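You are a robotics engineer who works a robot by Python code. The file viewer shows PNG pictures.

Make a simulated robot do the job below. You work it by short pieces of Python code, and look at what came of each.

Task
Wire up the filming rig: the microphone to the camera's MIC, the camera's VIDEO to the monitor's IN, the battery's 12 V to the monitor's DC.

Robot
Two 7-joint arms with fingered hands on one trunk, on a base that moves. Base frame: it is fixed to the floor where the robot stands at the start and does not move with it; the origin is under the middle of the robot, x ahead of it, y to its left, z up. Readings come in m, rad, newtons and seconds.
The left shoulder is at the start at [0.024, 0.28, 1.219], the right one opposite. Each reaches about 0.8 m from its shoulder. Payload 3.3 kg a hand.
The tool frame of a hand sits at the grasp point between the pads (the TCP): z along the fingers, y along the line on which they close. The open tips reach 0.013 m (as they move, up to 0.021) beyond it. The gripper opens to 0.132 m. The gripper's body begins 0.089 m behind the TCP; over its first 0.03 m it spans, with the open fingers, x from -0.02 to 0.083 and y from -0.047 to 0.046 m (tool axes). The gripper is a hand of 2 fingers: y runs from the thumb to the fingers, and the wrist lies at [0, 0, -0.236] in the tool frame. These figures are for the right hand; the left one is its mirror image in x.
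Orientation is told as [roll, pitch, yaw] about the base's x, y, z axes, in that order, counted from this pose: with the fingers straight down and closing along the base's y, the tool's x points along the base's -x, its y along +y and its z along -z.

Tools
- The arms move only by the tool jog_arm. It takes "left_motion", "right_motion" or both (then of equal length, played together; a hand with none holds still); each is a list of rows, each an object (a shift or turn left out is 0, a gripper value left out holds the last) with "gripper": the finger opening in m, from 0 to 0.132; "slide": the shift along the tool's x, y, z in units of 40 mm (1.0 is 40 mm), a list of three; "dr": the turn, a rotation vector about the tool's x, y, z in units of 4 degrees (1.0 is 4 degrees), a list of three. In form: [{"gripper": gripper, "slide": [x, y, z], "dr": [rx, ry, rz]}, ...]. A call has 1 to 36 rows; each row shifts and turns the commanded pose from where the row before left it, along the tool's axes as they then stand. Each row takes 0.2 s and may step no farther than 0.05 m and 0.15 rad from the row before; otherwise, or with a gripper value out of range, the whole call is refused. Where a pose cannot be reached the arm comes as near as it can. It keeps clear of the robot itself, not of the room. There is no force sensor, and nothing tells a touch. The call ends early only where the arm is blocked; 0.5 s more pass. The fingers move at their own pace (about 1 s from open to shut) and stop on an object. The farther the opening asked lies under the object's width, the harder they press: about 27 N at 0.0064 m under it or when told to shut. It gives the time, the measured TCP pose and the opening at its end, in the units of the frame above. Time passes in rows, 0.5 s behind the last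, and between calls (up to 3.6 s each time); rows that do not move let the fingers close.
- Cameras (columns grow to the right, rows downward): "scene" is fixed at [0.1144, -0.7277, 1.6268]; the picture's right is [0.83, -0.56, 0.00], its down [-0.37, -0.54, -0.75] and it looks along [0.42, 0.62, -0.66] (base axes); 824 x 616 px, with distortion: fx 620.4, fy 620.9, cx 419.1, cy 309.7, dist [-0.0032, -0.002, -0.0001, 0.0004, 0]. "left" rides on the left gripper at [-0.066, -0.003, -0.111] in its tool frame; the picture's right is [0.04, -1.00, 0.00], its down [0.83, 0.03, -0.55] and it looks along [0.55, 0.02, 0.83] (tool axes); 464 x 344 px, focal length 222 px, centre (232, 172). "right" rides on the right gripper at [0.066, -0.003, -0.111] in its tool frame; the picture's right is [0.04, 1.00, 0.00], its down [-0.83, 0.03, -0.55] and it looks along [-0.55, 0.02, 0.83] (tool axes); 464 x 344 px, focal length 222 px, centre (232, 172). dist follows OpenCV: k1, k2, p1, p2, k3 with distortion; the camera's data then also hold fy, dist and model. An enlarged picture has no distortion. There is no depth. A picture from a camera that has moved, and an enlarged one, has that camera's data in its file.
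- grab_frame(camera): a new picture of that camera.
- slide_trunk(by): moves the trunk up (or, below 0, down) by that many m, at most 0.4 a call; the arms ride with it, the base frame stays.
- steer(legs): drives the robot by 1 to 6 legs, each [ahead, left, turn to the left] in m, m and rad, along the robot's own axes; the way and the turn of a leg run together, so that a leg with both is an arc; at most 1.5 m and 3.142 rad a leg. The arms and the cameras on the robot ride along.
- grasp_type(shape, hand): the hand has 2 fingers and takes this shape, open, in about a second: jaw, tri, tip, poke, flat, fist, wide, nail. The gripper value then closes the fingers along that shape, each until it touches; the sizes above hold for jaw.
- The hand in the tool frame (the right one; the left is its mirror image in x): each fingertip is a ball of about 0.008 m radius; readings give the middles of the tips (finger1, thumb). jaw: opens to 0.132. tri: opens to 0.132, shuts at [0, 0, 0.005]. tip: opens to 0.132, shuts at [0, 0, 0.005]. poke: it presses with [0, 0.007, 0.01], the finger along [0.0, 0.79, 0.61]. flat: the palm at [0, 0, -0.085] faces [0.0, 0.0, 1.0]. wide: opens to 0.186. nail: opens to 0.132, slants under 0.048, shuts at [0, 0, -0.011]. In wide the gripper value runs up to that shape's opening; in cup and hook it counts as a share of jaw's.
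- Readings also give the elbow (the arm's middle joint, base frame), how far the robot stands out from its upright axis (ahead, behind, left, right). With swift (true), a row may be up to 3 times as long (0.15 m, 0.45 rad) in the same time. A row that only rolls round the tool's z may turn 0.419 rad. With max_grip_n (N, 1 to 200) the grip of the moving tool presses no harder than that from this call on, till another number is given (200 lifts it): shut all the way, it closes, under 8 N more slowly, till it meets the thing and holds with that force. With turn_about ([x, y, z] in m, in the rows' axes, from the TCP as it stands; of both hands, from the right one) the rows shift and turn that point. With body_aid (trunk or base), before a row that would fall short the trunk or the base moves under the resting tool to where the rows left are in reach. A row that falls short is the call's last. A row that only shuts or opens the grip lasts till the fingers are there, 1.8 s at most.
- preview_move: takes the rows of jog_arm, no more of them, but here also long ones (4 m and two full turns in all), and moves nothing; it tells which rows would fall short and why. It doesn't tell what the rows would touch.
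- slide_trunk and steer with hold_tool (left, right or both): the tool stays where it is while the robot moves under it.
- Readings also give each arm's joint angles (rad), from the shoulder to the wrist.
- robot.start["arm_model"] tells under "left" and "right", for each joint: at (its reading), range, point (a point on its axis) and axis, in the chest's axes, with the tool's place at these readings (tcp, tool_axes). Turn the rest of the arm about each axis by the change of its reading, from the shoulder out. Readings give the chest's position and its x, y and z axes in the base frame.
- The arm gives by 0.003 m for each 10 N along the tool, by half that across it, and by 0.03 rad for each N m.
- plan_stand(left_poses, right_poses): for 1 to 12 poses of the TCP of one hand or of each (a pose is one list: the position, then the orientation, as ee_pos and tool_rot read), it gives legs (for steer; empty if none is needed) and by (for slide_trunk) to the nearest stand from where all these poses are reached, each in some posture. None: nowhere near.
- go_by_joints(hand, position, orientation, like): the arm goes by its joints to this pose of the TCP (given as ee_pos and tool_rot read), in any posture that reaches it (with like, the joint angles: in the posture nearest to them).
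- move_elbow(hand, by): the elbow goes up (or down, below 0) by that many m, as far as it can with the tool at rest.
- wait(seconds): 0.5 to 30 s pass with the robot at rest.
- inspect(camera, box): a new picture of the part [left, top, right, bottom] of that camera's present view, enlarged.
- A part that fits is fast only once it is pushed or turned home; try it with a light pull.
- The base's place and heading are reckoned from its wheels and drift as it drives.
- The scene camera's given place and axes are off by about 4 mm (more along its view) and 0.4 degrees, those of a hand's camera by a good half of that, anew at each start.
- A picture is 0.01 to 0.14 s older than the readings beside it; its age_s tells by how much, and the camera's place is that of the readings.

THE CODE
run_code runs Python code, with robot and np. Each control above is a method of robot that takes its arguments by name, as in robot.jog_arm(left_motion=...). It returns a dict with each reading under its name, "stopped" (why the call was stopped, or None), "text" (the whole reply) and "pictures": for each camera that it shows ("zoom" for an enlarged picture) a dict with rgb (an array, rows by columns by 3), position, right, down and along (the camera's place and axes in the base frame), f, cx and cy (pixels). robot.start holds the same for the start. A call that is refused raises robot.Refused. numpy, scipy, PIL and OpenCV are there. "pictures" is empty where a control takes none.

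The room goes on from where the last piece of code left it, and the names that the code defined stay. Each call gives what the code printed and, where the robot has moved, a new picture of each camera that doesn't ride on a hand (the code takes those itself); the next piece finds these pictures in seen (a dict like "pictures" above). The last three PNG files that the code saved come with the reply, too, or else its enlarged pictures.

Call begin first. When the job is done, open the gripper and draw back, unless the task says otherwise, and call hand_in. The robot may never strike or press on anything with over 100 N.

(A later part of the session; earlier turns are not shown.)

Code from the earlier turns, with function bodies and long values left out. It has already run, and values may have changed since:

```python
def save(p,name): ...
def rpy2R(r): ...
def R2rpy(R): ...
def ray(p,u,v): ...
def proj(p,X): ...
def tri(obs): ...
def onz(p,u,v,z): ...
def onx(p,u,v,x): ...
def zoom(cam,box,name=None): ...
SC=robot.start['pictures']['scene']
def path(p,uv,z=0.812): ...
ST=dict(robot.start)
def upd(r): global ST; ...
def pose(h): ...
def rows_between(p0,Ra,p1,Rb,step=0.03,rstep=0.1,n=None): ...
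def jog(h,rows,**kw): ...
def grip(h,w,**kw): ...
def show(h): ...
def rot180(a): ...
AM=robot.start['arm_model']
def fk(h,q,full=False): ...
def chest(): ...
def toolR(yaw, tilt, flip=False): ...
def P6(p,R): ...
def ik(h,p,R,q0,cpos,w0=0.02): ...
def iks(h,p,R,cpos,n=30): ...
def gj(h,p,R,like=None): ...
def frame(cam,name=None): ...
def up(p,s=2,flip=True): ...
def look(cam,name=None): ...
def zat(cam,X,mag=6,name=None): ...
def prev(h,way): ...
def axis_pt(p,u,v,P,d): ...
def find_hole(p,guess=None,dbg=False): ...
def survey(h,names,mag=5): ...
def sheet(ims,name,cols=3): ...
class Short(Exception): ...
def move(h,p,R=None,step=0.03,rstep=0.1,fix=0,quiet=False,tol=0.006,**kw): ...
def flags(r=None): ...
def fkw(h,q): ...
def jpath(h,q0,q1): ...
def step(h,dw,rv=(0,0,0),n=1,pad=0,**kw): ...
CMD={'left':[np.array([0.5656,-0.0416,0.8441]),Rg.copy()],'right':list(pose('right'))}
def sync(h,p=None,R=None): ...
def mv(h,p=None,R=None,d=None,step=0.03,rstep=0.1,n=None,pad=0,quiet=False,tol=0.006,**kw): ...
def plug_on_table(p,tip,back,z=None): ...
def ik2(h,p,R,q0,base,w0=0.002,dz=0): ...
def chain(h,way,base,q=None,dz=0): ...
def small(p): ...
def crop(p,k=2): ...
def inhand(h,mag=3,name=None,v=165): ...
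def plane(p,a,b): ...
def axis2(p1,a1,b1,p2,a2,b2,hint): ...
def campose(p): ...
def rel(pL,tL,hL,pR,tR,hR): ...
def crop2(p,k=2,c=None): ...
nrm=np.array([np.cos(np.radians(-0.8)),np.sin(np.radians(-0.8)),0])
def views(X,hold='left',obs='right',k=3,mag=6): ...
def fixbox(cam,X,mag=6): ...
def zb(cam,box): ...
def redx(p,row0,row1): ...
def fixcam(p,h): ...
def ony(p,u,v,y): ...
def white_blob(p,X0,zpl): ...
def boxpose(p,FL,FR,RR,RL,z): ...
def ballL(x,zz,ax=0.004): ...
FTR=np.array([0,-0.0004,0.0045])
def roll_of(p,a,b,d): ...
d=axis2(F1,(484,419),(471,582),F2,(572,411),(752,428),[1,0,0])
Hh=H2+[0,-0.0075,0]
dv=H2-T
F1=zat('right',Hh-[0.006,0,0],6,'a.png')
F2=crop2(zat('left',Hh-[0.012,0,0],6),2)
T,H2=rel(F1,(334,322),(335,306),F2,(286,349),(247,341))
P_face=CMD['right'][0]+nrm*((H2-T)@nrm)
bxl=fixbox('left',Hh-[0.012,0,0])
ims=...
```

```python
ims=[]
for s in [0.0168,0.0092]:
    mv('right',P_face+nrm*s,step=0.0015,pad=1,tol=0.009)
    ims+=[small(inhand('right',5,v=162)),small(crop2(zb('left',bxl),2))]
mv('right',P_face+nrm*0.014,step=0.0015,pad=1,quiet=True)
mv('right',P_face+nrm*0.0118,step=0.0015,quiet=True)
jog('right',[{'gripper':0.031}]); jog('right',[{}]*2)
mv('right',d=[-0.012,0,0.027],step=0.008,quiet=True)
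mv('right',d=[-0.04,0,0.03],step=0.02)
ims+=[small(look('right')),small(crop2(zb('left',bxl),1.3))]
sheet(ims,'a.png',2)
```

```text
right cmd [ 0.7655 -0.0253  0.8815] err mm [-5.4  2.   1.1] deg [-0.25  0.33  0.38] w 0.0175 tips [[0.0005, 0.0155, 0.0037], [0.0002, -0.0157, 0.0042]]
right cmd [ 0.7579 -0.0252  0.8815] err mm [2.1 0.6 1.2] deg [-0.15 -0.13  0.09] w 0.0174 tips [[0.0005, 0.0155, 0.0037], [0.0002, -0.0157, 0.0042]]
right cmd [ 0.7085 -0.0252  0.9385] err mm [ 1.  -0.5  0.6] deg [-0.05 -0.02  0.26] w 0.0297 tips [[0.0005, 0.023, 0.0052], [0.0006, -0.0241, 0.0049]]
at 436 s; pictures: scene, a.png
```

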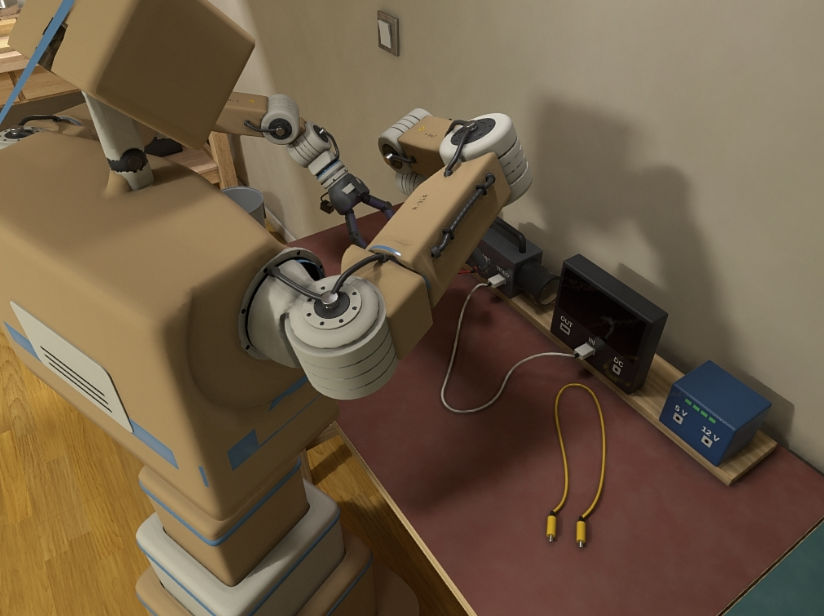

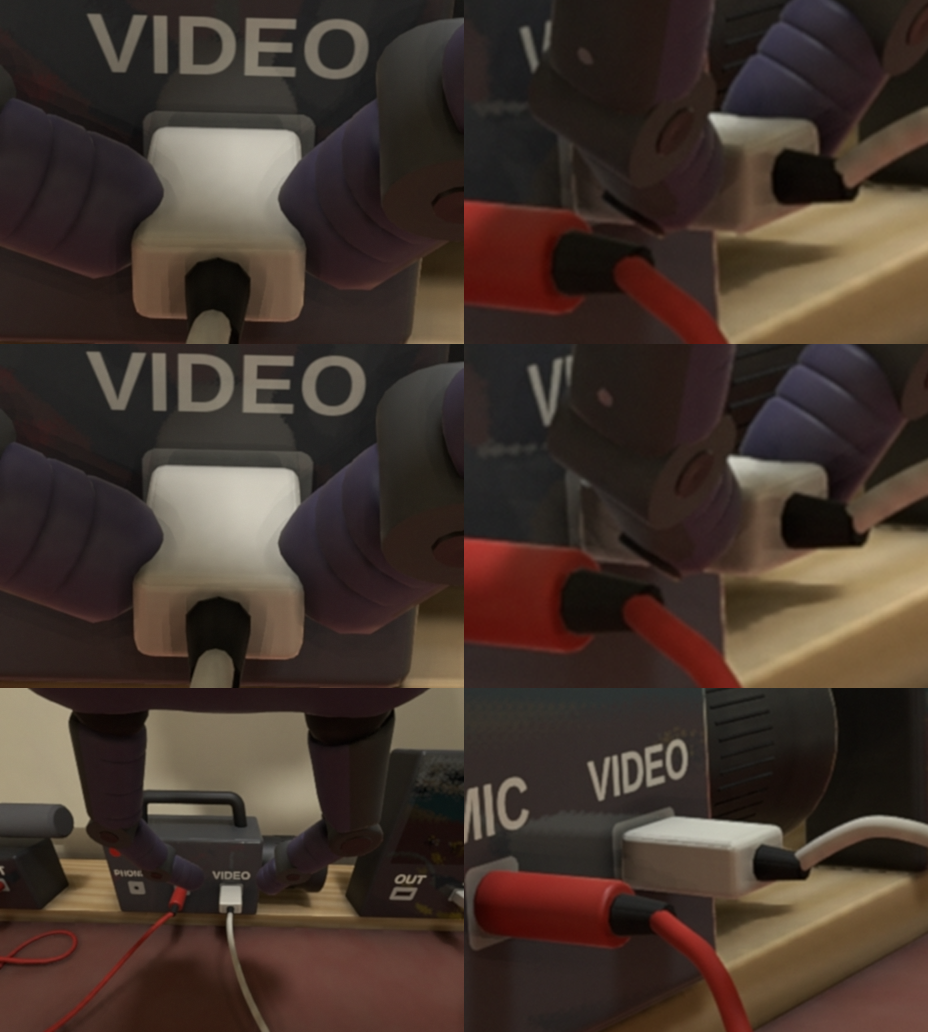

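```python
for n,uv in [('yA tip',(551,541)),('yB tip',(581,547)),('yA back',(552,512)),('yB back',(581,517))]: print(n,onz(SC,*uv,0.827))
def way_y(tl):
    return [([0.55,-0.48,0.835],toolR(-135,tl)),([0.58,-0.47,0.88],toolR(-100,tl)),([0.62,-0.45,0.88],toolR(-60,tl)),([0.68,-0.40,0.88],toolR(-20,tl)),([0.768,-0.32,0.88],toolR(0,tl)),([0.768,-0.5,0.88],toolR(0,tl))]
lo,hi=np.array(AM['right']['range']).T
res=[]
for tl in [20,35]:
  for base in [(0.173,-0.083,20),(0.173,-0.083,0),(0.173,-0.083,-15),(0.173,-0.0,0),(0.12,-0.083,0)]:
    for dz in [0,0.12]:
        best=None
        for q0 in ([1.5,0.5,-2.0,1.2,-1.0,0.2,2.8],[0.9,0.1,0.0,0.8,0.0,-1.9,0.8],[1.2,0.3,-0.8,0.8,-0.9,-1.3,1.8],[1.0,0.4,0.6,0.9,0.5,-1.7,0.5],[1.5,0.5,-2.0,1.2,-1.0,0.2,-2.8]):
            q=np.array(q0); ms=[]; qs=[]
            for p,R in way_y(tl):
                q,e,m,el=ik2('right',p,R,q,base,dz=dz); ms.append(m if e<0.001 else -e); qs.append(q)
            jump=np.abs(np.diff(qs,axis=0)).max()
            sc=min(ms)-(1 if jump>1.6 else 0)
            if best is None or sc>best[0]: best=(sc,ms,qs[0],qs[-2])
        print(tl,base,dz,np.round(best[1],2),best[2].round(2),best[3].round(2))
```

```text
yA tip [ 0.5068 -0.4738  0.827 ]
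yB tip [ 0.5345 -0.5032  0.827 ]
yA back [ 0.5386 -0.4422  0.827 ]
yB back [ 0.5671 -0.4711  0.827 ]
20 (0.173, -0.083, 20) 0 [-0.02  0.05  0.1   0.23  0.36  0.41] [ 1.62  1.22 -2.08  1.57 -1.42  0.11  2.95] [ 1.66  0.93 -1.9   1.58 -1.11 -0.26  0.98]
20 (0.173, -0.083, 20) 0.12 [0.11 0.09 0.3  0.47 0.64 0.61] [-0.02  0.29  0.33  1.59  0.11 -1.9   0.66] [ 0.38  0.26  0.25  1.35 -0.72 -1.37 -0.79]
20 (0.173, -0.083, 0) 0 [-0.01  0.16  0.24  0.35  0.4   0.43] [ 1.61  0.48 -2.15  1.13 -1.42  0.24  2.95] [ 1.57  0.24 -1.85  0.83 -1.07 -0.03  0.64]
20 (0.173, -0.083, 0) 0.12 [0.21 0.17 0.37 0.66 0.48 0.28] [ 0.44  0.22 -0.12  1.14  0.   -1.8   0.78] [ 0.92  0.08 -0.39  0.56 -0.51 -0.99 -0.83]
20 (0.173, -0.083, -15) 0 [ 0.15 -0.01  0.14  0.31 -0.01 -0.02] [ 1.08 -0.16 -0.58  0.32  1.32 -1.78 -0.44] [ 1.27 -0.31 -0.13  0.2  -0.   -1.08 -1.49]
20 (0.173, -0.083, -15) 0.12 [ 0.19  0.45  0.53  0.45 -0.03 -0.04] [ 0.96 -0.07 -0.36  0.22 -0.   -1.39  0.77] [ 1.04 -0.28 -0.2   0.2  -0.   -0.78 -1.48]
20 (0.173, -0.0, 0) 0 [0.11 0.16 0.24 0.37 0.41 0.08] [ 1.64  0.63 -2.23  1.13 -1.35  0.2   2.83] [ 1.56  0.42 -1.81  0.84 -1.05 -0.01  0.46]
20 (0.173, -0.0, 0) 0.12 [ 0.42  0.26  0.46  0.63  0.57 -0.01] [ 0.62  0.23 -0.14  0.75  0.94 -1.59 -0.2 ] [ 0.87  0.17 -0.13  0.6  -0.43 -1.04 -1.15]
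20 (0.12, -0.083, 0) 0 [ 0.08  0.15  0.25  0.36 -0.01 -0.01] [ 1.57  0.27 -2.3   0.73 -1.39  0.42  2.81] [ 1.53 -0.06 -2.52  0.3  -0.73  0.6   0.86]
20 (0.12, -0.083, 0) 0.12 [ 0.48  0.37  0.54  0.65 -0.02 -0.03] [ 0.82  0.23 -0.18  0.52 -0.58 -1.53  1.29] [ 1.06 -0.06 -0.08  0.2  -0.   -0.82 -1.47]
35 (0.173, -0.083, 20) 0 [-0.02 -0.01  0.05  0.2   0.46  0.79] [ 1.6   0.71 -2.49  1.17 -1.42  0.48  2.95] [ 1.44  1.06 -1.71  1.84 -1.   -0.68  0.98]
35 (0.173, -0.083, 20) 0.12 [-0.01 -0.    0.14  0.65  0.91  1.11] [ 1.11  0.65 -1.97  0.83 -1.42  0.07  2.95] [ 0.88  0.96 -1.39  1.56 -0.55 -0.77  0.5 ]
35 (0.173, -0.083, 0) 0 [-0.    0.09  0.17  0.35  0.54  0.65] [ 1.57  0.16 -2.52  0.88 -1.42  0.53  2.95] [ 1.43  0.48 -1.64  1.3  -0.93 -0.52  0.67]
35 (0.173, -0.083, 0) 0.12 [0.34 0.12 0.39 0.85 0.73 0.75] [ 0.77  0.06 -0.49  0.43  0.65 -1.67  0.34] [ 0.79  0.33 -0.86  1.   -0.49 -0.8  -0.35]
35 (0.173, -0.083, -15) 0 [ 0.17 -0.    0.18  0.54  0.37  0.44] [ 1.11 -0.09 -0.43  0.33 -0.41 -1.84  1.15] [ 1.12 -0.03 -0.79  0.71 -0.71 -0.86 -0.43]
35 (0.173, -0.083, -15) 0.12 [-0.04 -0.06 -0.1  -0.15 -0.21 -0.2 ] [ 1.41 -0.07 -2.52  0.92 -1.09  0.21 -2.95] [ 1.6  -0.35 -2.52  1.79 -1.42 -1.07 -2.95]
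35 (0.173, -0.0, 0) 0 [-0.    0.09  0.18  0.45  0.59  0.67] [ 1.54  0.3  -2.52  0.78 -1.42  0.44  2.77] [ 1.37  0.69 -1.54  1.32 -0.87 -0.46  0.45]
35 (0.173, -0.0, 0) 0.12 [0.41 0.23 0.53 0.93 0.85 0.36] [ 0.77  0.24 -0.36  0.45  0.28 -1.6   0.52] [ 0.74  0.45 -0.69  0.99 -0.55 -0.7  -0.49]
35 (0.12, -0.083, 0) 0 [ 0.13 -0.01  0.13  0.5   0.55  0.7 ] [ 1.07  0.03 -0.66  0.26  0.92 -1.88 -0.  ] [ 0.89  0.15 -0.34  0.99 -0.55 -1.14 -0.77]
35 (0.12, -0.083, 0) 0.12 [-0.01  0.47  0.57  0.84  0.36 -0.01] [ 0.94  0.08 -0.41  0.2  -0.   -1.5   0.89] [ 0.95  0.06 -0.59  0.4  -0.28 -0.62 -0.86]
at 436 s; pictures: none, as the robot has not moved
```

```python
def way_y(tl,fl):
    return [([0.55,-0.485,0.835],toolR(-135,tl,fl)),([0.58,-0.47,0.88],toolR(-100,tl,fl)),([0.62,-0.45,0.88],toolR(-60,tl,fl)),([0.68,-0.40,0.88],toolR(-20,tl,fl)),([0.768,-0.32,0.88],toolR(0,tl,fl)),([0.768,-0.5,0.88],toolR(0,tl,fl))]
for tl in [30,45]:
  for base in [(0.173,-0.083,21),(0.173,-0.083,8),(0.173,-0.083,0)]:
        q=np.array([1.6,0.5,-2.0,1.2,-1.0,0.4,0.2]); ms=[];qs=[]
        for p,R in way_y(tl,True):
            q,e,m,el=ik2('right',p,R,q,base); ms.append(m if e<0.001 else -e); qs.append(q)
        print(tl,base,np.round(ms,2),qs[0].round(2),qs[-2].round(2))
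mv('right',[0.62,-0.25,0.96],toolR(30,15),quiet=True)
jog('right',[{'gripper':0.05}])
mv('right',[0.535,-0.485,0.885],toolR(45,10),pad=1); show('right')
Y1=fixcam(zat('right',[0.537,-0.472,0.827],3,'a.png'),'right')
mv('right',[0.535,-0.50,0.875],toolR(105,5),pad=1); show('right')
Y2=fixcam(zat('right',[0.537,-0.472,0.827],2.5,'b.png'),'right')
```

```text
30 (0.173, -0.083, 21) [0.1  0.05 0.05 0.21 0.42 0.29] [ 1.77  0.97 -2.43  1.68 -1.37  0.16  0.22] [ 1.55  1.05 -1.81  1.79 -1.04 -0.54 -2.12]
30 (0.173, -0.083, 8) [0.13 0.1  0.17 0.31 0.5  0.32] [ 1.7   0.53 -2.44  1.35 -1.33  0.34  0.08] [ 1.58  0.65 -1.85  1.46 -0.96 -0.4  -2.25]
30 (0.173, -0.083, 0) [0.08 0.12 0.21 0.36 0.56 0.34] [ 1.64  0.24 -2.49  1.03 -1.34  0.48 -0.09] [ 1.58  0.4  -1.9   1.21 -0.9  -0.28 -2.34]
45 (0.173, -0.083, 21) [-0.   -0.02 -0.02  0.09  0.54  0.19] [ 1.63  0.68 -2.52  1.41 -1.42  0.36  0.16] [ 1.35  1.15 -1.76  1.97 -0.73 -0.93 -2.28]
45 (0.173, -0.083, 8) [-0.01 -0.    0.05  0.24  0.66  0.22] [ 1.6   0.34 -2.52  1.16 -1.42  0.44  0.02] [ 1.46  0.77 -1.85  1.7  -0.69 -0.79 -2.34]
45 (0.173, -0.083, 0) [-0.01 -0.    0.07  0.33  0.62  0.28] [ 1.59  0.16 -2.52  1.01 -1.42  0.45 -0.07] [ 1.49  0.54 -1.91  1.5  -0.64 -0.67 -2.38]
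right cmd [ 0.535 -0.485  0.885] err mm [ 1.7 -0.1 -0.7] deg [ 0.26 -0.18  0.1 ] w 0.0494 tips [[0.0005, 0.0326, 0.0057], [-0.0005, -0.0342, 0.0046]]
right [ 0.5367 -0.4851  0.8843] [  0.1 -10.3  45.1] w 0.0494 q [1.763, 1.927, -1.826, 2.211, -1.351, -0.079, -0.157]
right cmd [ 0.535 -0.5    0.875] err mm [ 0.8 -0.7  0.2] deg [0.15 0.04 0.08] w 0.0494 tips [[0.0005, 0.0326, 0.0057], [-0.0005, -0.0342, 0.0046]]
right [ 0.5358 -0.5007  0.8752] [  0.   -5.2 105.1] w 0.0494 q [1.393, 1.77, -1.6, 2.049, -1.319, 0.014, -1.208]
at 445 s; pictures: scene, a.png, b.png
```

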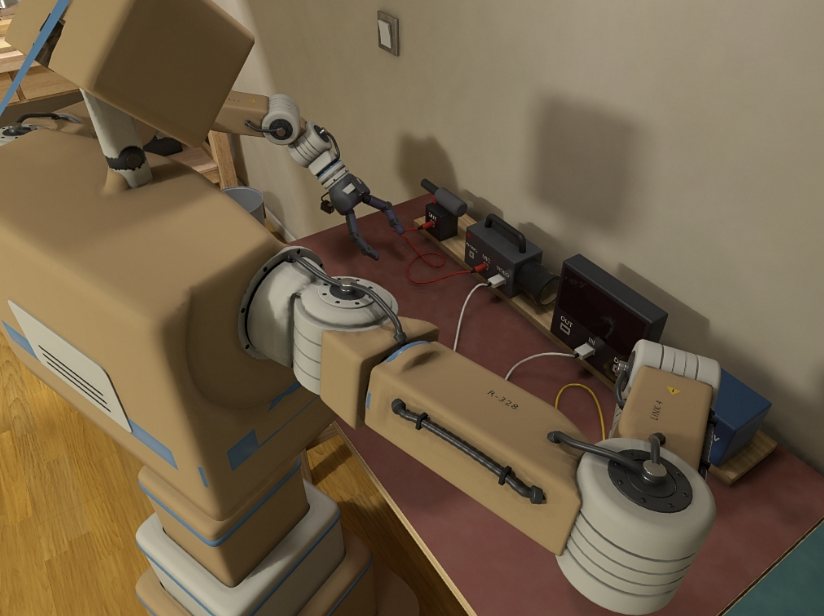

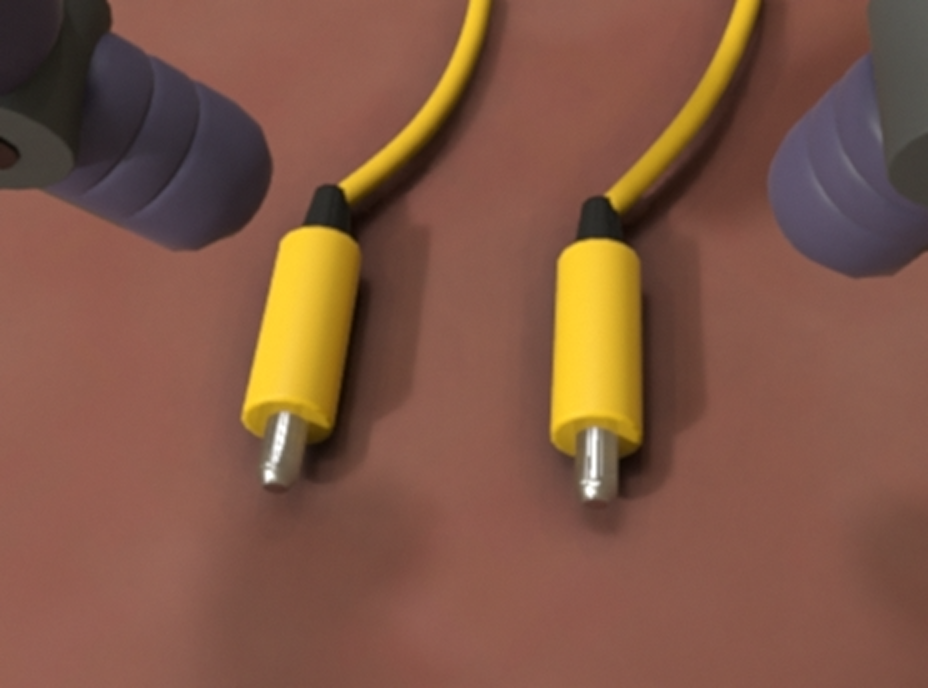

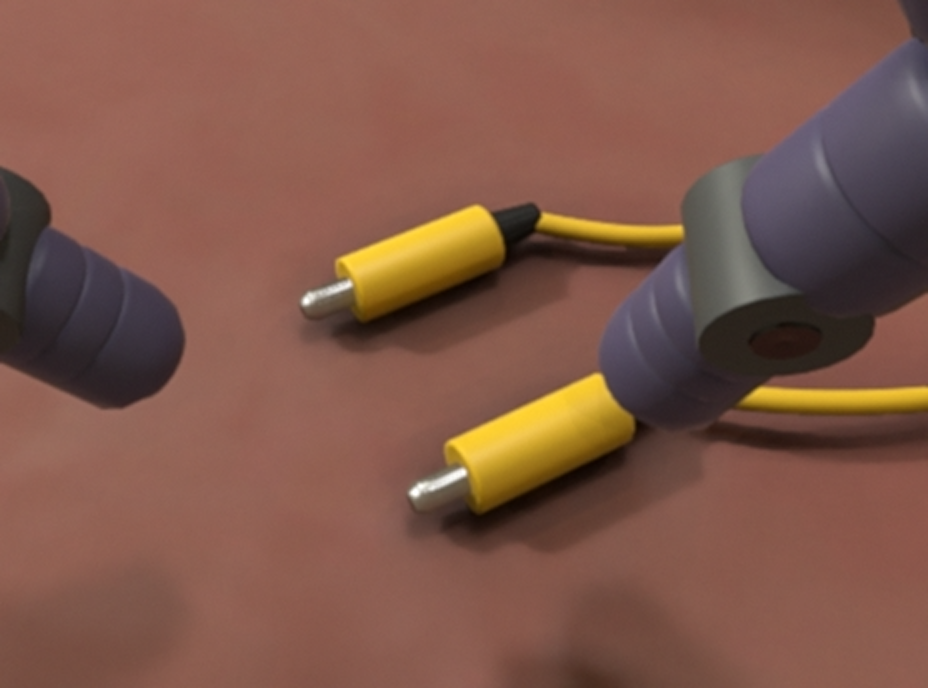

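```python
tA,e=tri([(Y1,275,484),(Y2,303,307)]);print(tA,e); bA,e=tri([(Y1,330,193),(Y2,537,215)]);print(bA,e)
tB,e=tri([(Y1,596,498),(Y2,411,498)]);print(tB,e); bB=onz(Y1,597,206,tB[2])
dA=tA-bA; print(np.linalg.norm(dA)); dA/=np.linalg.norm(dA); dBv=tB-bB; dBv/=np.linalg.norm(dBv); print(dA,dBv,np.degrees(np.arctan2(dA[1],dA[0])),np.degrees(np.arctan2(dBv[1],dBv[0])))
for n,p,u,v in [('body L',Y1,554,340),('body R',Y1,642,340),('pin L',Y1,576,460),('pin R',Y1,618,460),('front L',Y1,551,436),('front R',Y1,643,438),('rear L',Y1,558,258)]:
    print(n,np.array(axis_pt(p,u,v,tB,dBv))*1000)
```

```text
[ 0.5079 -0.4676  0.8228] [0.0006268901260196285, 0.0006268901260193837]
[ 0.542  -0.4334  0.8214] [0.000612159004430425, 0.0006121590044304932]
[ 0.5366 -0.4968  0.8231] [0.0007065020305514685, 0.0007065020305516125]
0.04832425398194152
[-0.7051 -0.7085  0.0286] [-0.7006 -0.7135  0.    ] -134.85995496395466 -134.4782759629772
body L [-23.7366   6.0427]
body R [-23.8177  -6.1421]
pin L [-5.8677  2.8561]
pin R [-5.9351 -2.5712]
front L [-9.1357  6.1598]
front R [-8.9891 -5.8764]
rear L [-37.6264   5.7216]
at 445 s; pictures: none, as the robot has not moved
```

```python
mv('right',[0.56,-0.44,0.92],toolR(45,10),quiet=True)
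mv('left',[0.58,0.1,0.95],quiet=True)
r=upd(robot.steer(legs=[[0,0,float(np.radians(-9))]])); print(ST['robot x, y, heading'],flags()); sync('left'); sync('right')
Ro=toolR(-80,42,True); jog('left',[{'gripper':0.12}])
prev('left',[([0.58,-0.13,0.93],Ro)])
mv('left',[0.58,-0.13,0.93],Ro,pad=1); show('left')
jog('right',[{'gripper':0.021}],max_grip_n=15)
Rs=toolR(45.5,10); gp=tB-dBv*0.024
mv('right',gp+[0,0,0.035]-Rs@FTR,Rs,pad=2); show('right')
Y1=fixcam(zat('right',gp,3.5,'a.png'),'right'); look('left','b.png');
```

```text
[0.1715, -0.081, 0.196] []
3 every row is in reach
left fingertips at the last pose, as now bent (base frame): [[0.515, -0.145, 0.926], [0.649, -0.122, 0.926]]
left cmd [ 0.58 -0.13  0.93] err mm [ 1.   1.8 -2.1] deg [-0.07  0.07 -0.1 ] w 0.12 tips [[0.0004, 0.0681, 0.0056], [-0.0002, -0.0694, 0.0045]]
left [ 0.581  -0.1282  0.9279] [  0.1  42.1 100. ] w 0.12 q [1.511, 0.038, -1.73, 1.381, -0.682, 0.133, -0.218]
right cmd [ 0.5526 -0.48    0.8626] err mm [ 0.7  0.7 -0.7] deg [-0.1   0.02  0.1 ] w 0.022 tips [[-0.0001, 0.0184, 0.0046], [0.0005, -0.0187, 0.0047]]
right [ 0.5533 -0.4793  0.8619] [-0.1 -9.9 45.6] w 0.022 q [1.323, 1.511, -1.543, 2.016, -1.185, -0.101, -0.126]
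at 456 s; pictures: scene, a.png, b.png
```

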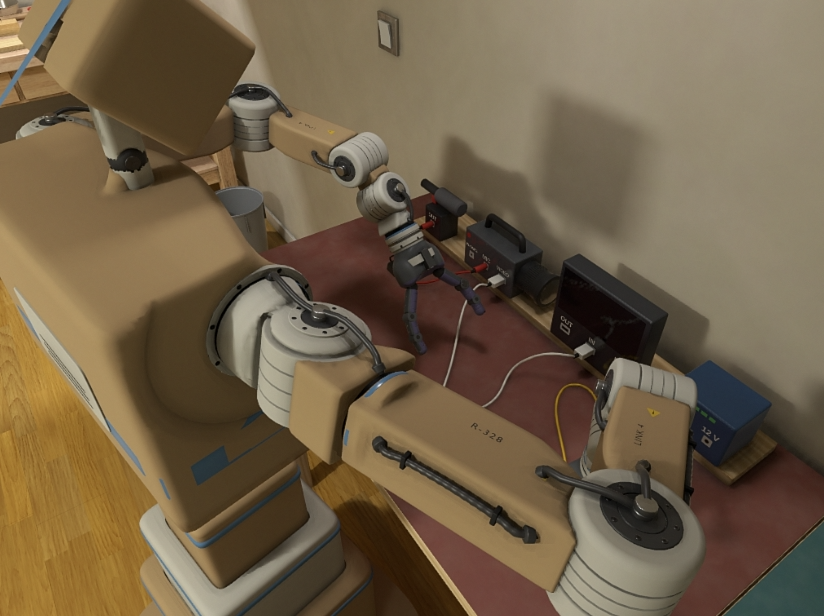

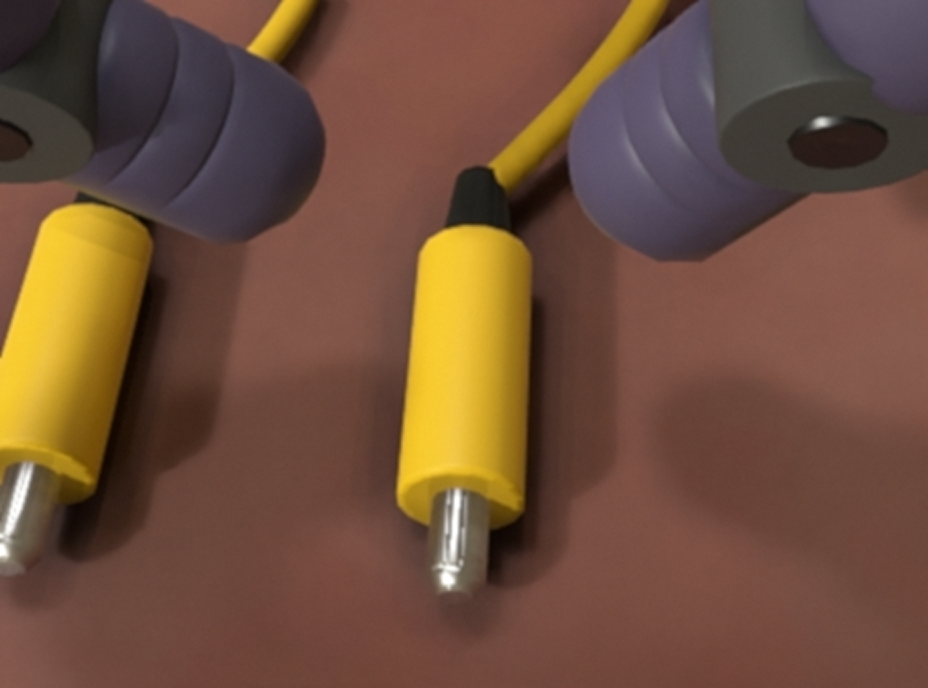

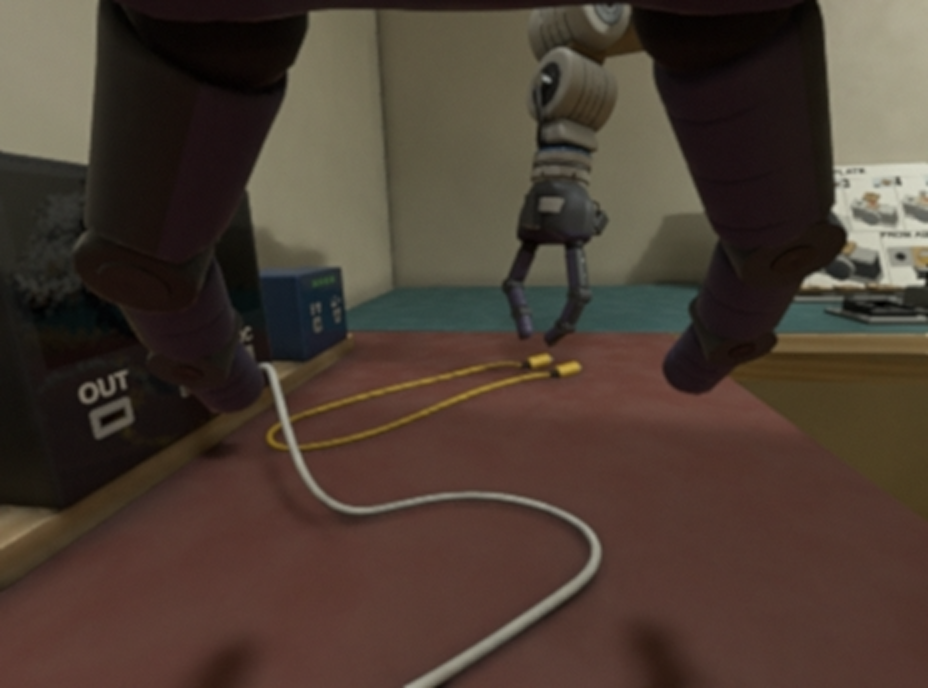

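```python
tp,dd,yw=plug_on_table(Y1,(454,590),(478,178),0.824)
gp=tp-dd*0.025; Rs=toolR(yw+180,10); rtR=np.cross(-dd,[0,0,1])
p=gp-Rs@FTR+rtR*0.001; p[2]=0.839
mv('right',p,Rs,step=0.006,pad=1)
bxl=fixbox('left',gp+[0,0,0.005])
ims=[]
for i in range(4):
    mv('right',d=[0,0,-0.0015],pad=1); ims.append(small(crop2(zb('left',bxl),2)))
ims.append(small(inhand('right',3,v=155)))
sheet(ims,'a.png',3)
prev('right',[([0.60,-0.52,0.837],toolR(85,10)),([0.655,-0.53,0.837],toolR(125,10))])
```

```text
tip [ 0.5358 -0.4991  0.824 ] back [ 0.5689 -0.4663  0.824 ] len 46.6 yaw -135.2
right cmd [ 0.5534 -0.4825  0.839 ] err mm [-0.3 -0.4 -0.3] deg [-0.1   0.26 -0.  ] w 0.022 tips [[-0.0001, 0.0184, 0.0046], [0.0005, -0.0187, 0.0047]]
right cmd [ 0.5534 -0.4825  0.8375] err mm [-0.5 -0.   0.2] deg [-0.02  0.18 -0.  ] w 0.022 tips [[-0.0001, 0.0184, 0.0046], [0.0005, -0.0187, 0.0047]]
right cmd [ 0.5534 -0.4825  0.836 ] err mm [ 0.5  0.5 -0.3] deg [-0.02  0.18 -0.  ] w 0.022 tips [[-0.0001, 0.0184, 0.0046], [0.0005, -0.0187, 0.0047]]
right cmd [ 0.5534 -0.4825  0.8345] err mm [0.4 0.7 0.7] deg [-0.02  0.18 -0.  ] w 0.0223 tips [[-0.0001, 0.0184, 0.0046], [0.0005, -0.0187, 0.0047]]
right cmd [ 0.5534 -0.4825  0.833 ] err mm [ 0.5 -0.3  2.3] deg [-0.26 -0.06 -0.12] w 0.0201 tips [[0.0005, 0.0191, 0.0047], [0.0002, -0.0176, 0.0054]]
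6 every row is in reach
right fingertips at the last pose, as now bent (base frame): [[0.638, -0.54, 0.829], [0.668, -0.519, 0.829]]
at 460 s; pictures: scene, a.png
```

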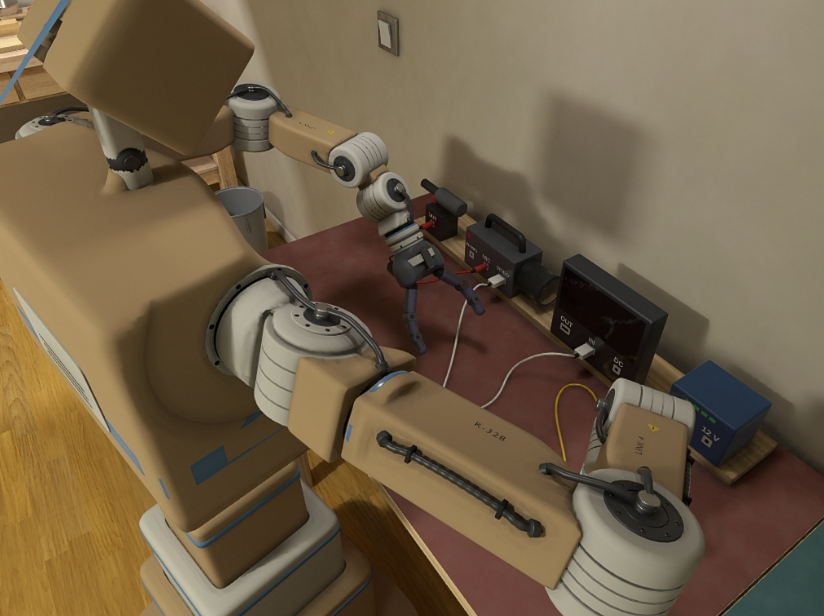

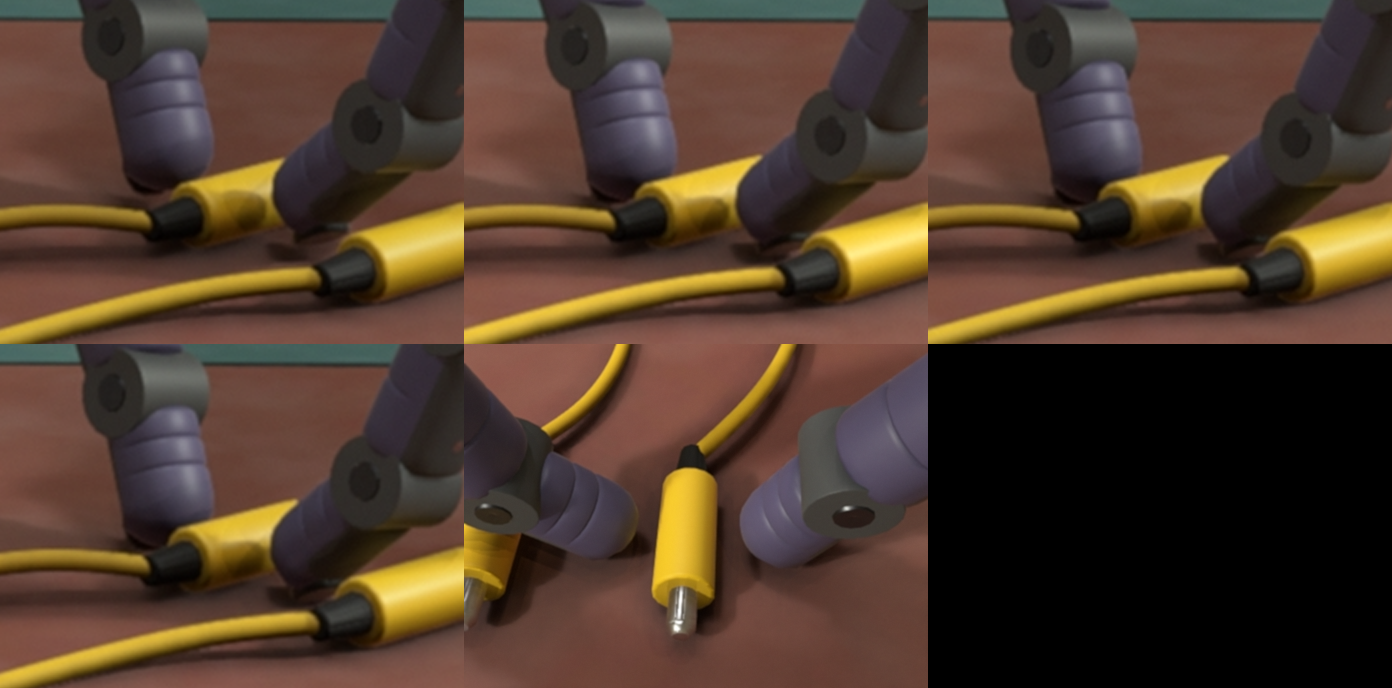

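```python
mv('right',d=[0,0,0.0013],quiet=True)
jog('right',[{'gripper':0.003}],max_grip_n=15); print(ST['right_gripper_width'])
p=CMD['right'][0].copy(); p[2]=0.837
rows=rows_between(CMD['right'][0],Rs,p,Rs,n=1)+rows_between(p,Rs,np.array([0.60,-0.52,0.837]),toolR(85,10),0.012,0.12)+rows_between(np.array([0.60,-0.52,0.837]),toolR(85,10),np.array([0.655,-0.53,0.837]),toolR(128,10),0.012,0.12)
jog('right',rows); CMD['right']=[np.array([0.655,-0.53,0.837]),toolR(128,10)]; show('right'); print(flags())
ims=[small(inhand('right',3,v=155))]
jog('right',[{'gripper':0.026}]); jog('right',[{}]*2)
ims.append(small(inhand('right',3,v=155)))
mv('right',d=[0,0,0.05],step=0.01,pad=3)
ims+=[small(look('right')),small(zat('left',[0.65,-0.45,0.83],2.5))]
sheet(ims,'a.png',2)
```

```text
0.0067
right [ 0.6553 -0.5306  0.8381] [  0.  -10.1 128.3] w 0.0071 q [1.553, 0.88, -2.07, 0.771, -1.262, 0.506, -2.11]
[]
right cmd [ 0.655 -0.53   0.887] err mm [-0.5 -0.6 -1.1] deg [0.08 0.13 0.01] w 0.0249 tips [[-0.0005, 0.0205, 0.0054], [-0.0002, -0.0215, 0.0057]]
at 469 s; pictures: scene, a.png
```

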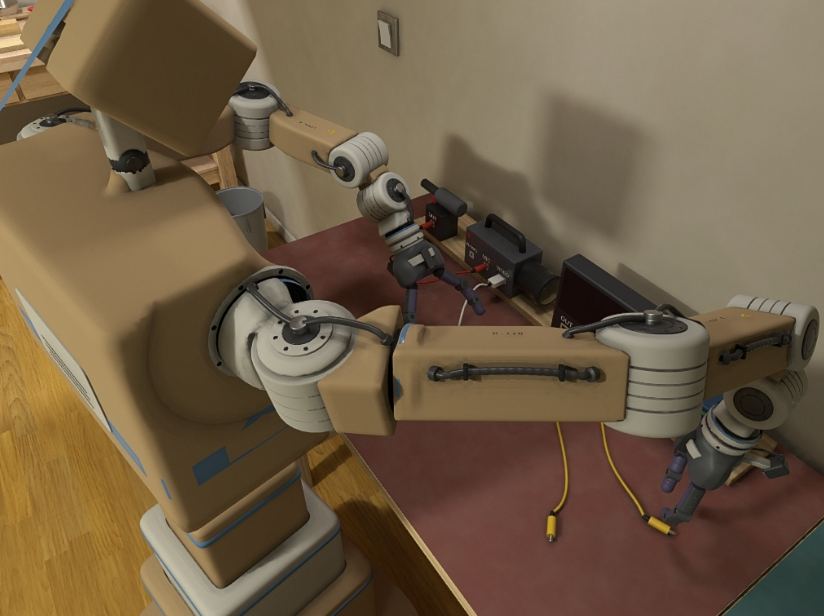

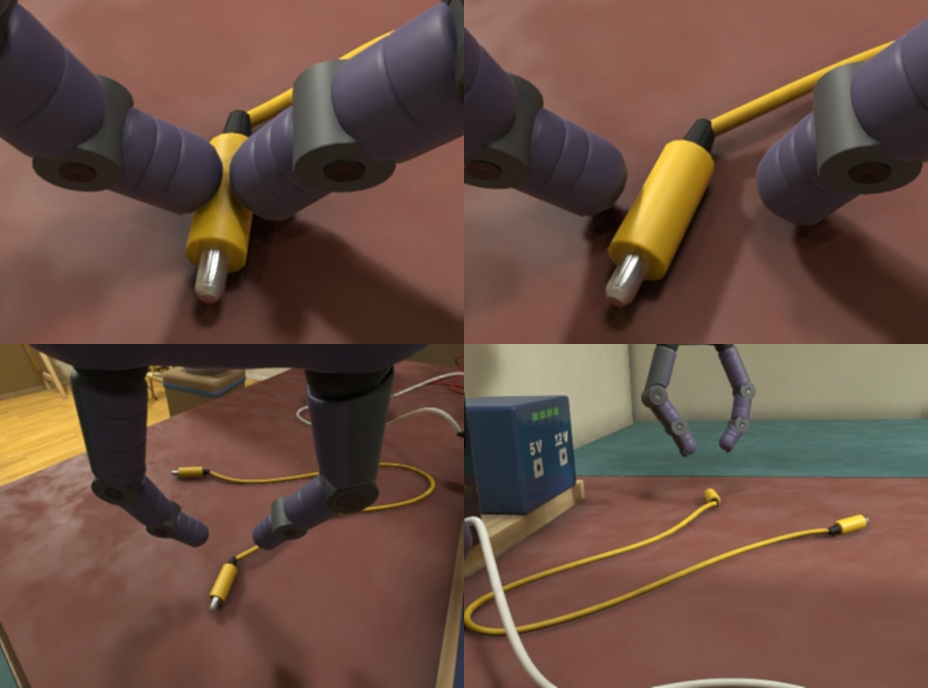

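```python
mv('right',[0.60,-0.50,0.92],toolR(50,8),quiet=True)
mv('right',[0.62,-0.50,0.92],toolR(-20,12),quiet=True)
upd(robot.grasp_type(shape='nail',hand='right')); jog('right',[{'gripper':0.021}],max_grip_n=15)
TL=18; FNR=np.array([0,-0.0003,-0.0113])
Rg=toolR(-72,TL)
prev('right',[([0.645,-0.535,0.86],Rg),([0.645,-0.535,0.818],Rg),([0.645,-0.535,0.87],Rg),([0.66,-0.42,0.87],toolR(-20,TL)),([0.72,-0.32,0.867],toolR(0,TL)),([0.775,-0.32,0.867],toolR(0,TL))])
mv('right',[0.642,-0.525,0.86],Rg,pad=2); show('right')
Y1=fixcam(zat('right',[0.645,-0.535,0.826],3,'a.png'),'right')
```

```text
13 every row is in reach
right fingertips at the last pose, as now bent (base frame): [[0.775, -0.302, 0.878], [0.774, -0.339, 0.878]]
right cmd [ 0.642 -0.525  0.86 ] err mm [-1.1 -1.2 -0.3] deg [-0.24  0.38  0.18] w 0.021 tips [[-0.0007, 0.0177, -0.0108], [-0.0001, -0.019, -0.0103]]
right [ 0.6409 -0.5262  0.8597] [ -0.5 -18.1 -71.7] w 0.021 q [1.707, 1.038, -2.025, 1.609, -1.356, -0.239, 2.032]
at 482 s; pictures: scene, a.png
```

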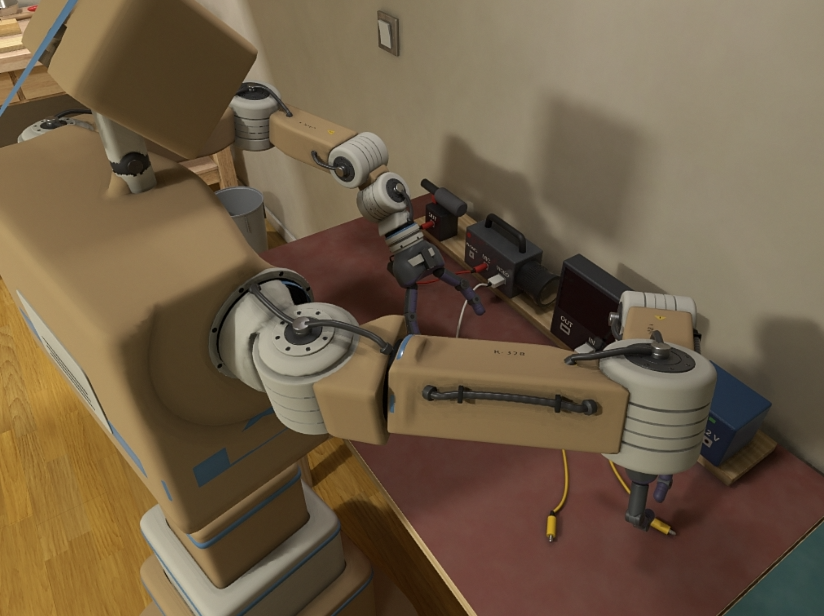

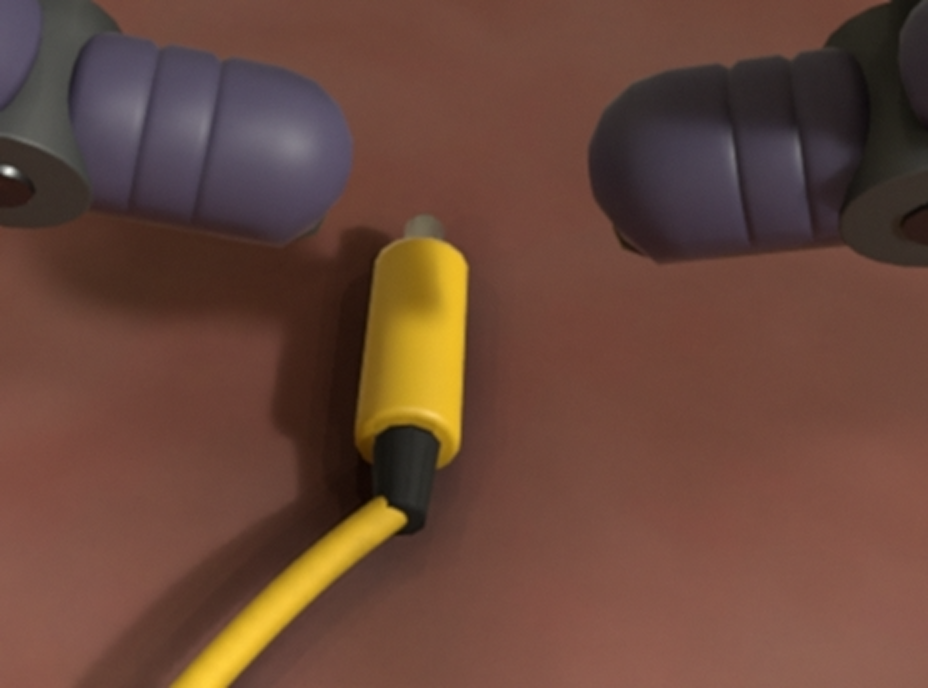

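```python
tp,dd,yw=plug_on_table(Y1,(425,224),(399,520),0.8245)
gp=tp-dd*0.026; Rg=toolR(yw,TL); rtR=np.cross(dd,[0,0,1])
p=gp-Rg@FNR; p[2]=0.8245
mv('right',p,Rg,step=0.008,pad=1)
bxl=fixbox('left',gp+[0,0,0.005]); ims=[]
for i in range(4):
    mv('right',d=[0,0,-0.0016],pad=1); ims.append(small(crop2(zb('left',bxl),2)))
sheet(ims,'a.png',2); inhand('right',3,'b.png',v=170);
```

```text
tip [ 0.6601 -0.5555  0.8245] back [ 0.645  -0.5113  0.8245] len 46.7 yaw -71.1
right cmd [ 0.6531 -0.5341  0.8245] err mm [ 0.  -1.8 -0.5] deg [-0.08 -0.09  0.28] w 0.021 tips [[-0.0007, 0.0177, -0.0108], [-0.0001, -0.019, -0.0103]]
right cmd [ 0.6531 -0.5341  0.8229] err mm [-0.4 -0.8 -1.8] deg [-0.06 -0.14  0.3 ] w 0.021 tips [[-0.0007, 0.0177, -0.0108], [-0.0001, -0.019, -0.0103]]
right cmd [ 0.6531 -0.5341  0.8213] err mm [-0.7 -1.3 -1.4] deg [-0.08 -0.09  0.28] w 0.021 tips [[-0.0007, 0.0177, -0.0108], [-0.0001, -0.019, -0.0103]]
right cmd [ 0.6531 -0.5341  0.8197] err mm [ 0.8 -0.3 -0.2] deg [0.01 0.   0.26] w 0.021 tips [[-0.0007, 0.0177, -0.0108], [-0.0001, -0.019, -0.0103]]
right cmd [ 0.6531 -0.5341  0.8181] err mm [ 0.6 -0.3  0.5] deg [-0.06 -0.14  0.41] w 0.0212 tips [[-0.0007, 0.0177, -0.0108], [0.0002, -0.0189, -0.0119]]
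at 486 s; pictures: scene, a.png, b.png
```

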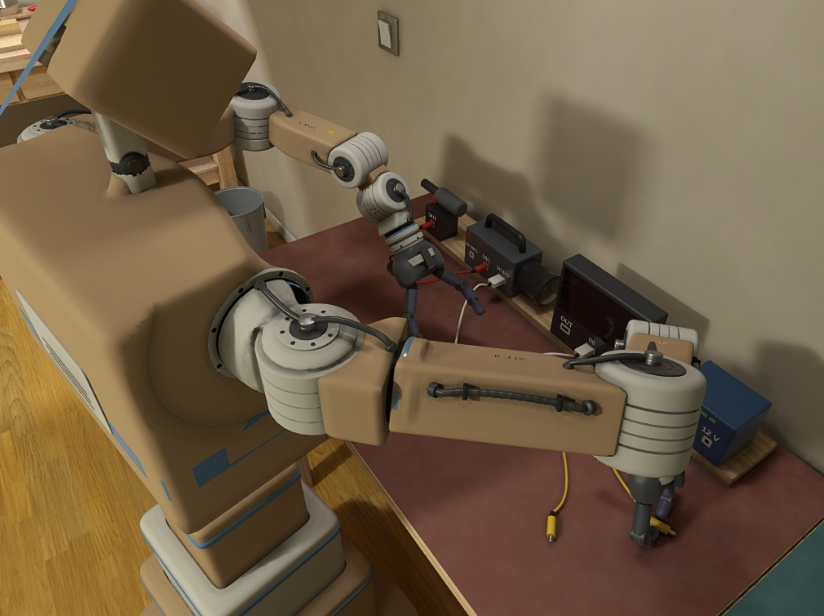

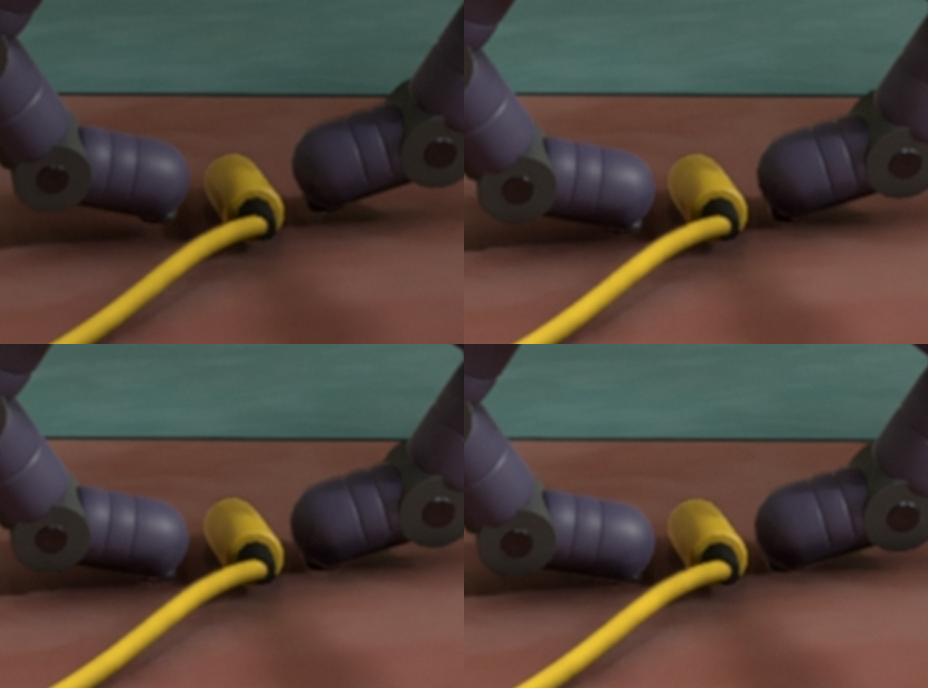

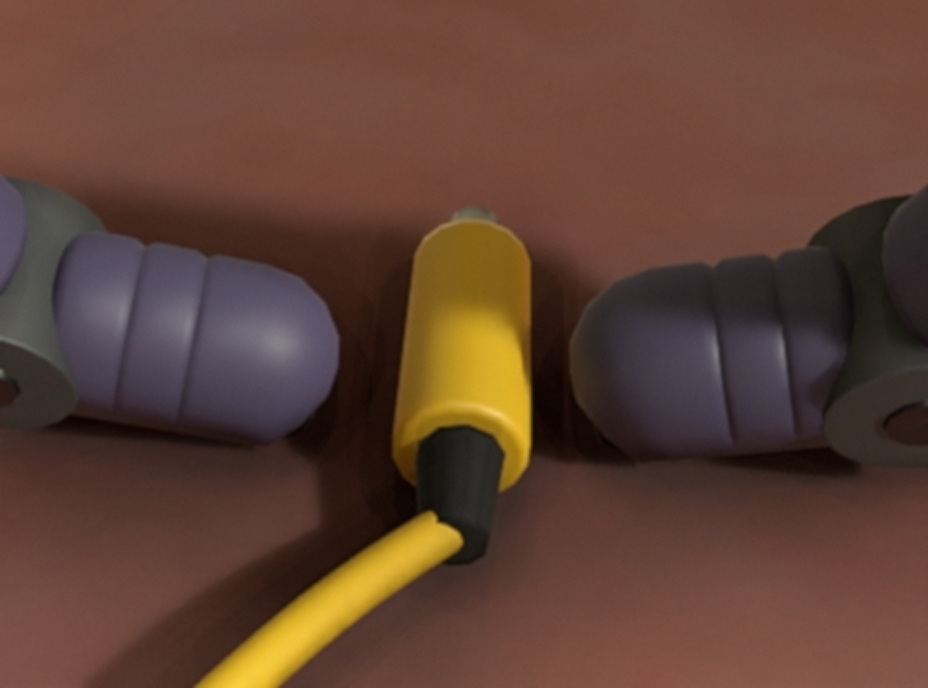

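```python
mv('right',d=rtR*0.001,pad=1,quiet=True)
jog('right',[{'gripper':0.0}],max_grip_n=15); print(ST['right_gripper_width'],ST['right_fingertips'])
ims=[small(inhand('right',3,v=170)),small(crop2(zb('left',bxl),2))]
mv('right',d=[0,0,0.006],step=0.001,pad=1); ims+=[small(inhand('right',3,v=170)),small(crop2(zb('left',bxl),2))]
mv('right',d=[0,0,0.005],step=0.002,pad=1); upd(robot.wait(seconds=12)); print(ST['right_gripper_width'],ST['right_fingertips'])
ims+=[small(inhand('right',3,v=170)),small(crop2(zb('left',bxl),2))]
sheet(ims,'a.png',2)
```

```text
0.0104 [[-0.0005, 0.0117, -0.0116], [-0.0002, -0.0129, -0.0122]]
right cmd [ 0.6521 -0.5344  0.8241] err mm [-0.3 -1.2 -1.8] deg [-0.12 -0.16  0.36] w 0.0081 tips [[-0.001, 0.0098, -0.012], [-0.0002, -0.0129, -0.0122]]
right cmd [ 0.6521 -0.5344  0.8291] err mm [-1.6 -1.5 -1.7] deg [ 0.01 -0.17  0.26] w 0.0081 tips [[-0.001, 0.0098, -0.012], [-0.0002, -0.0129, -0.0122]]
0.0081 [[-0.001, 0.0098, -0.012], [-0.0002, -0.0129, -0.0122]]
at 502 s; pictures: scene, a.png
```

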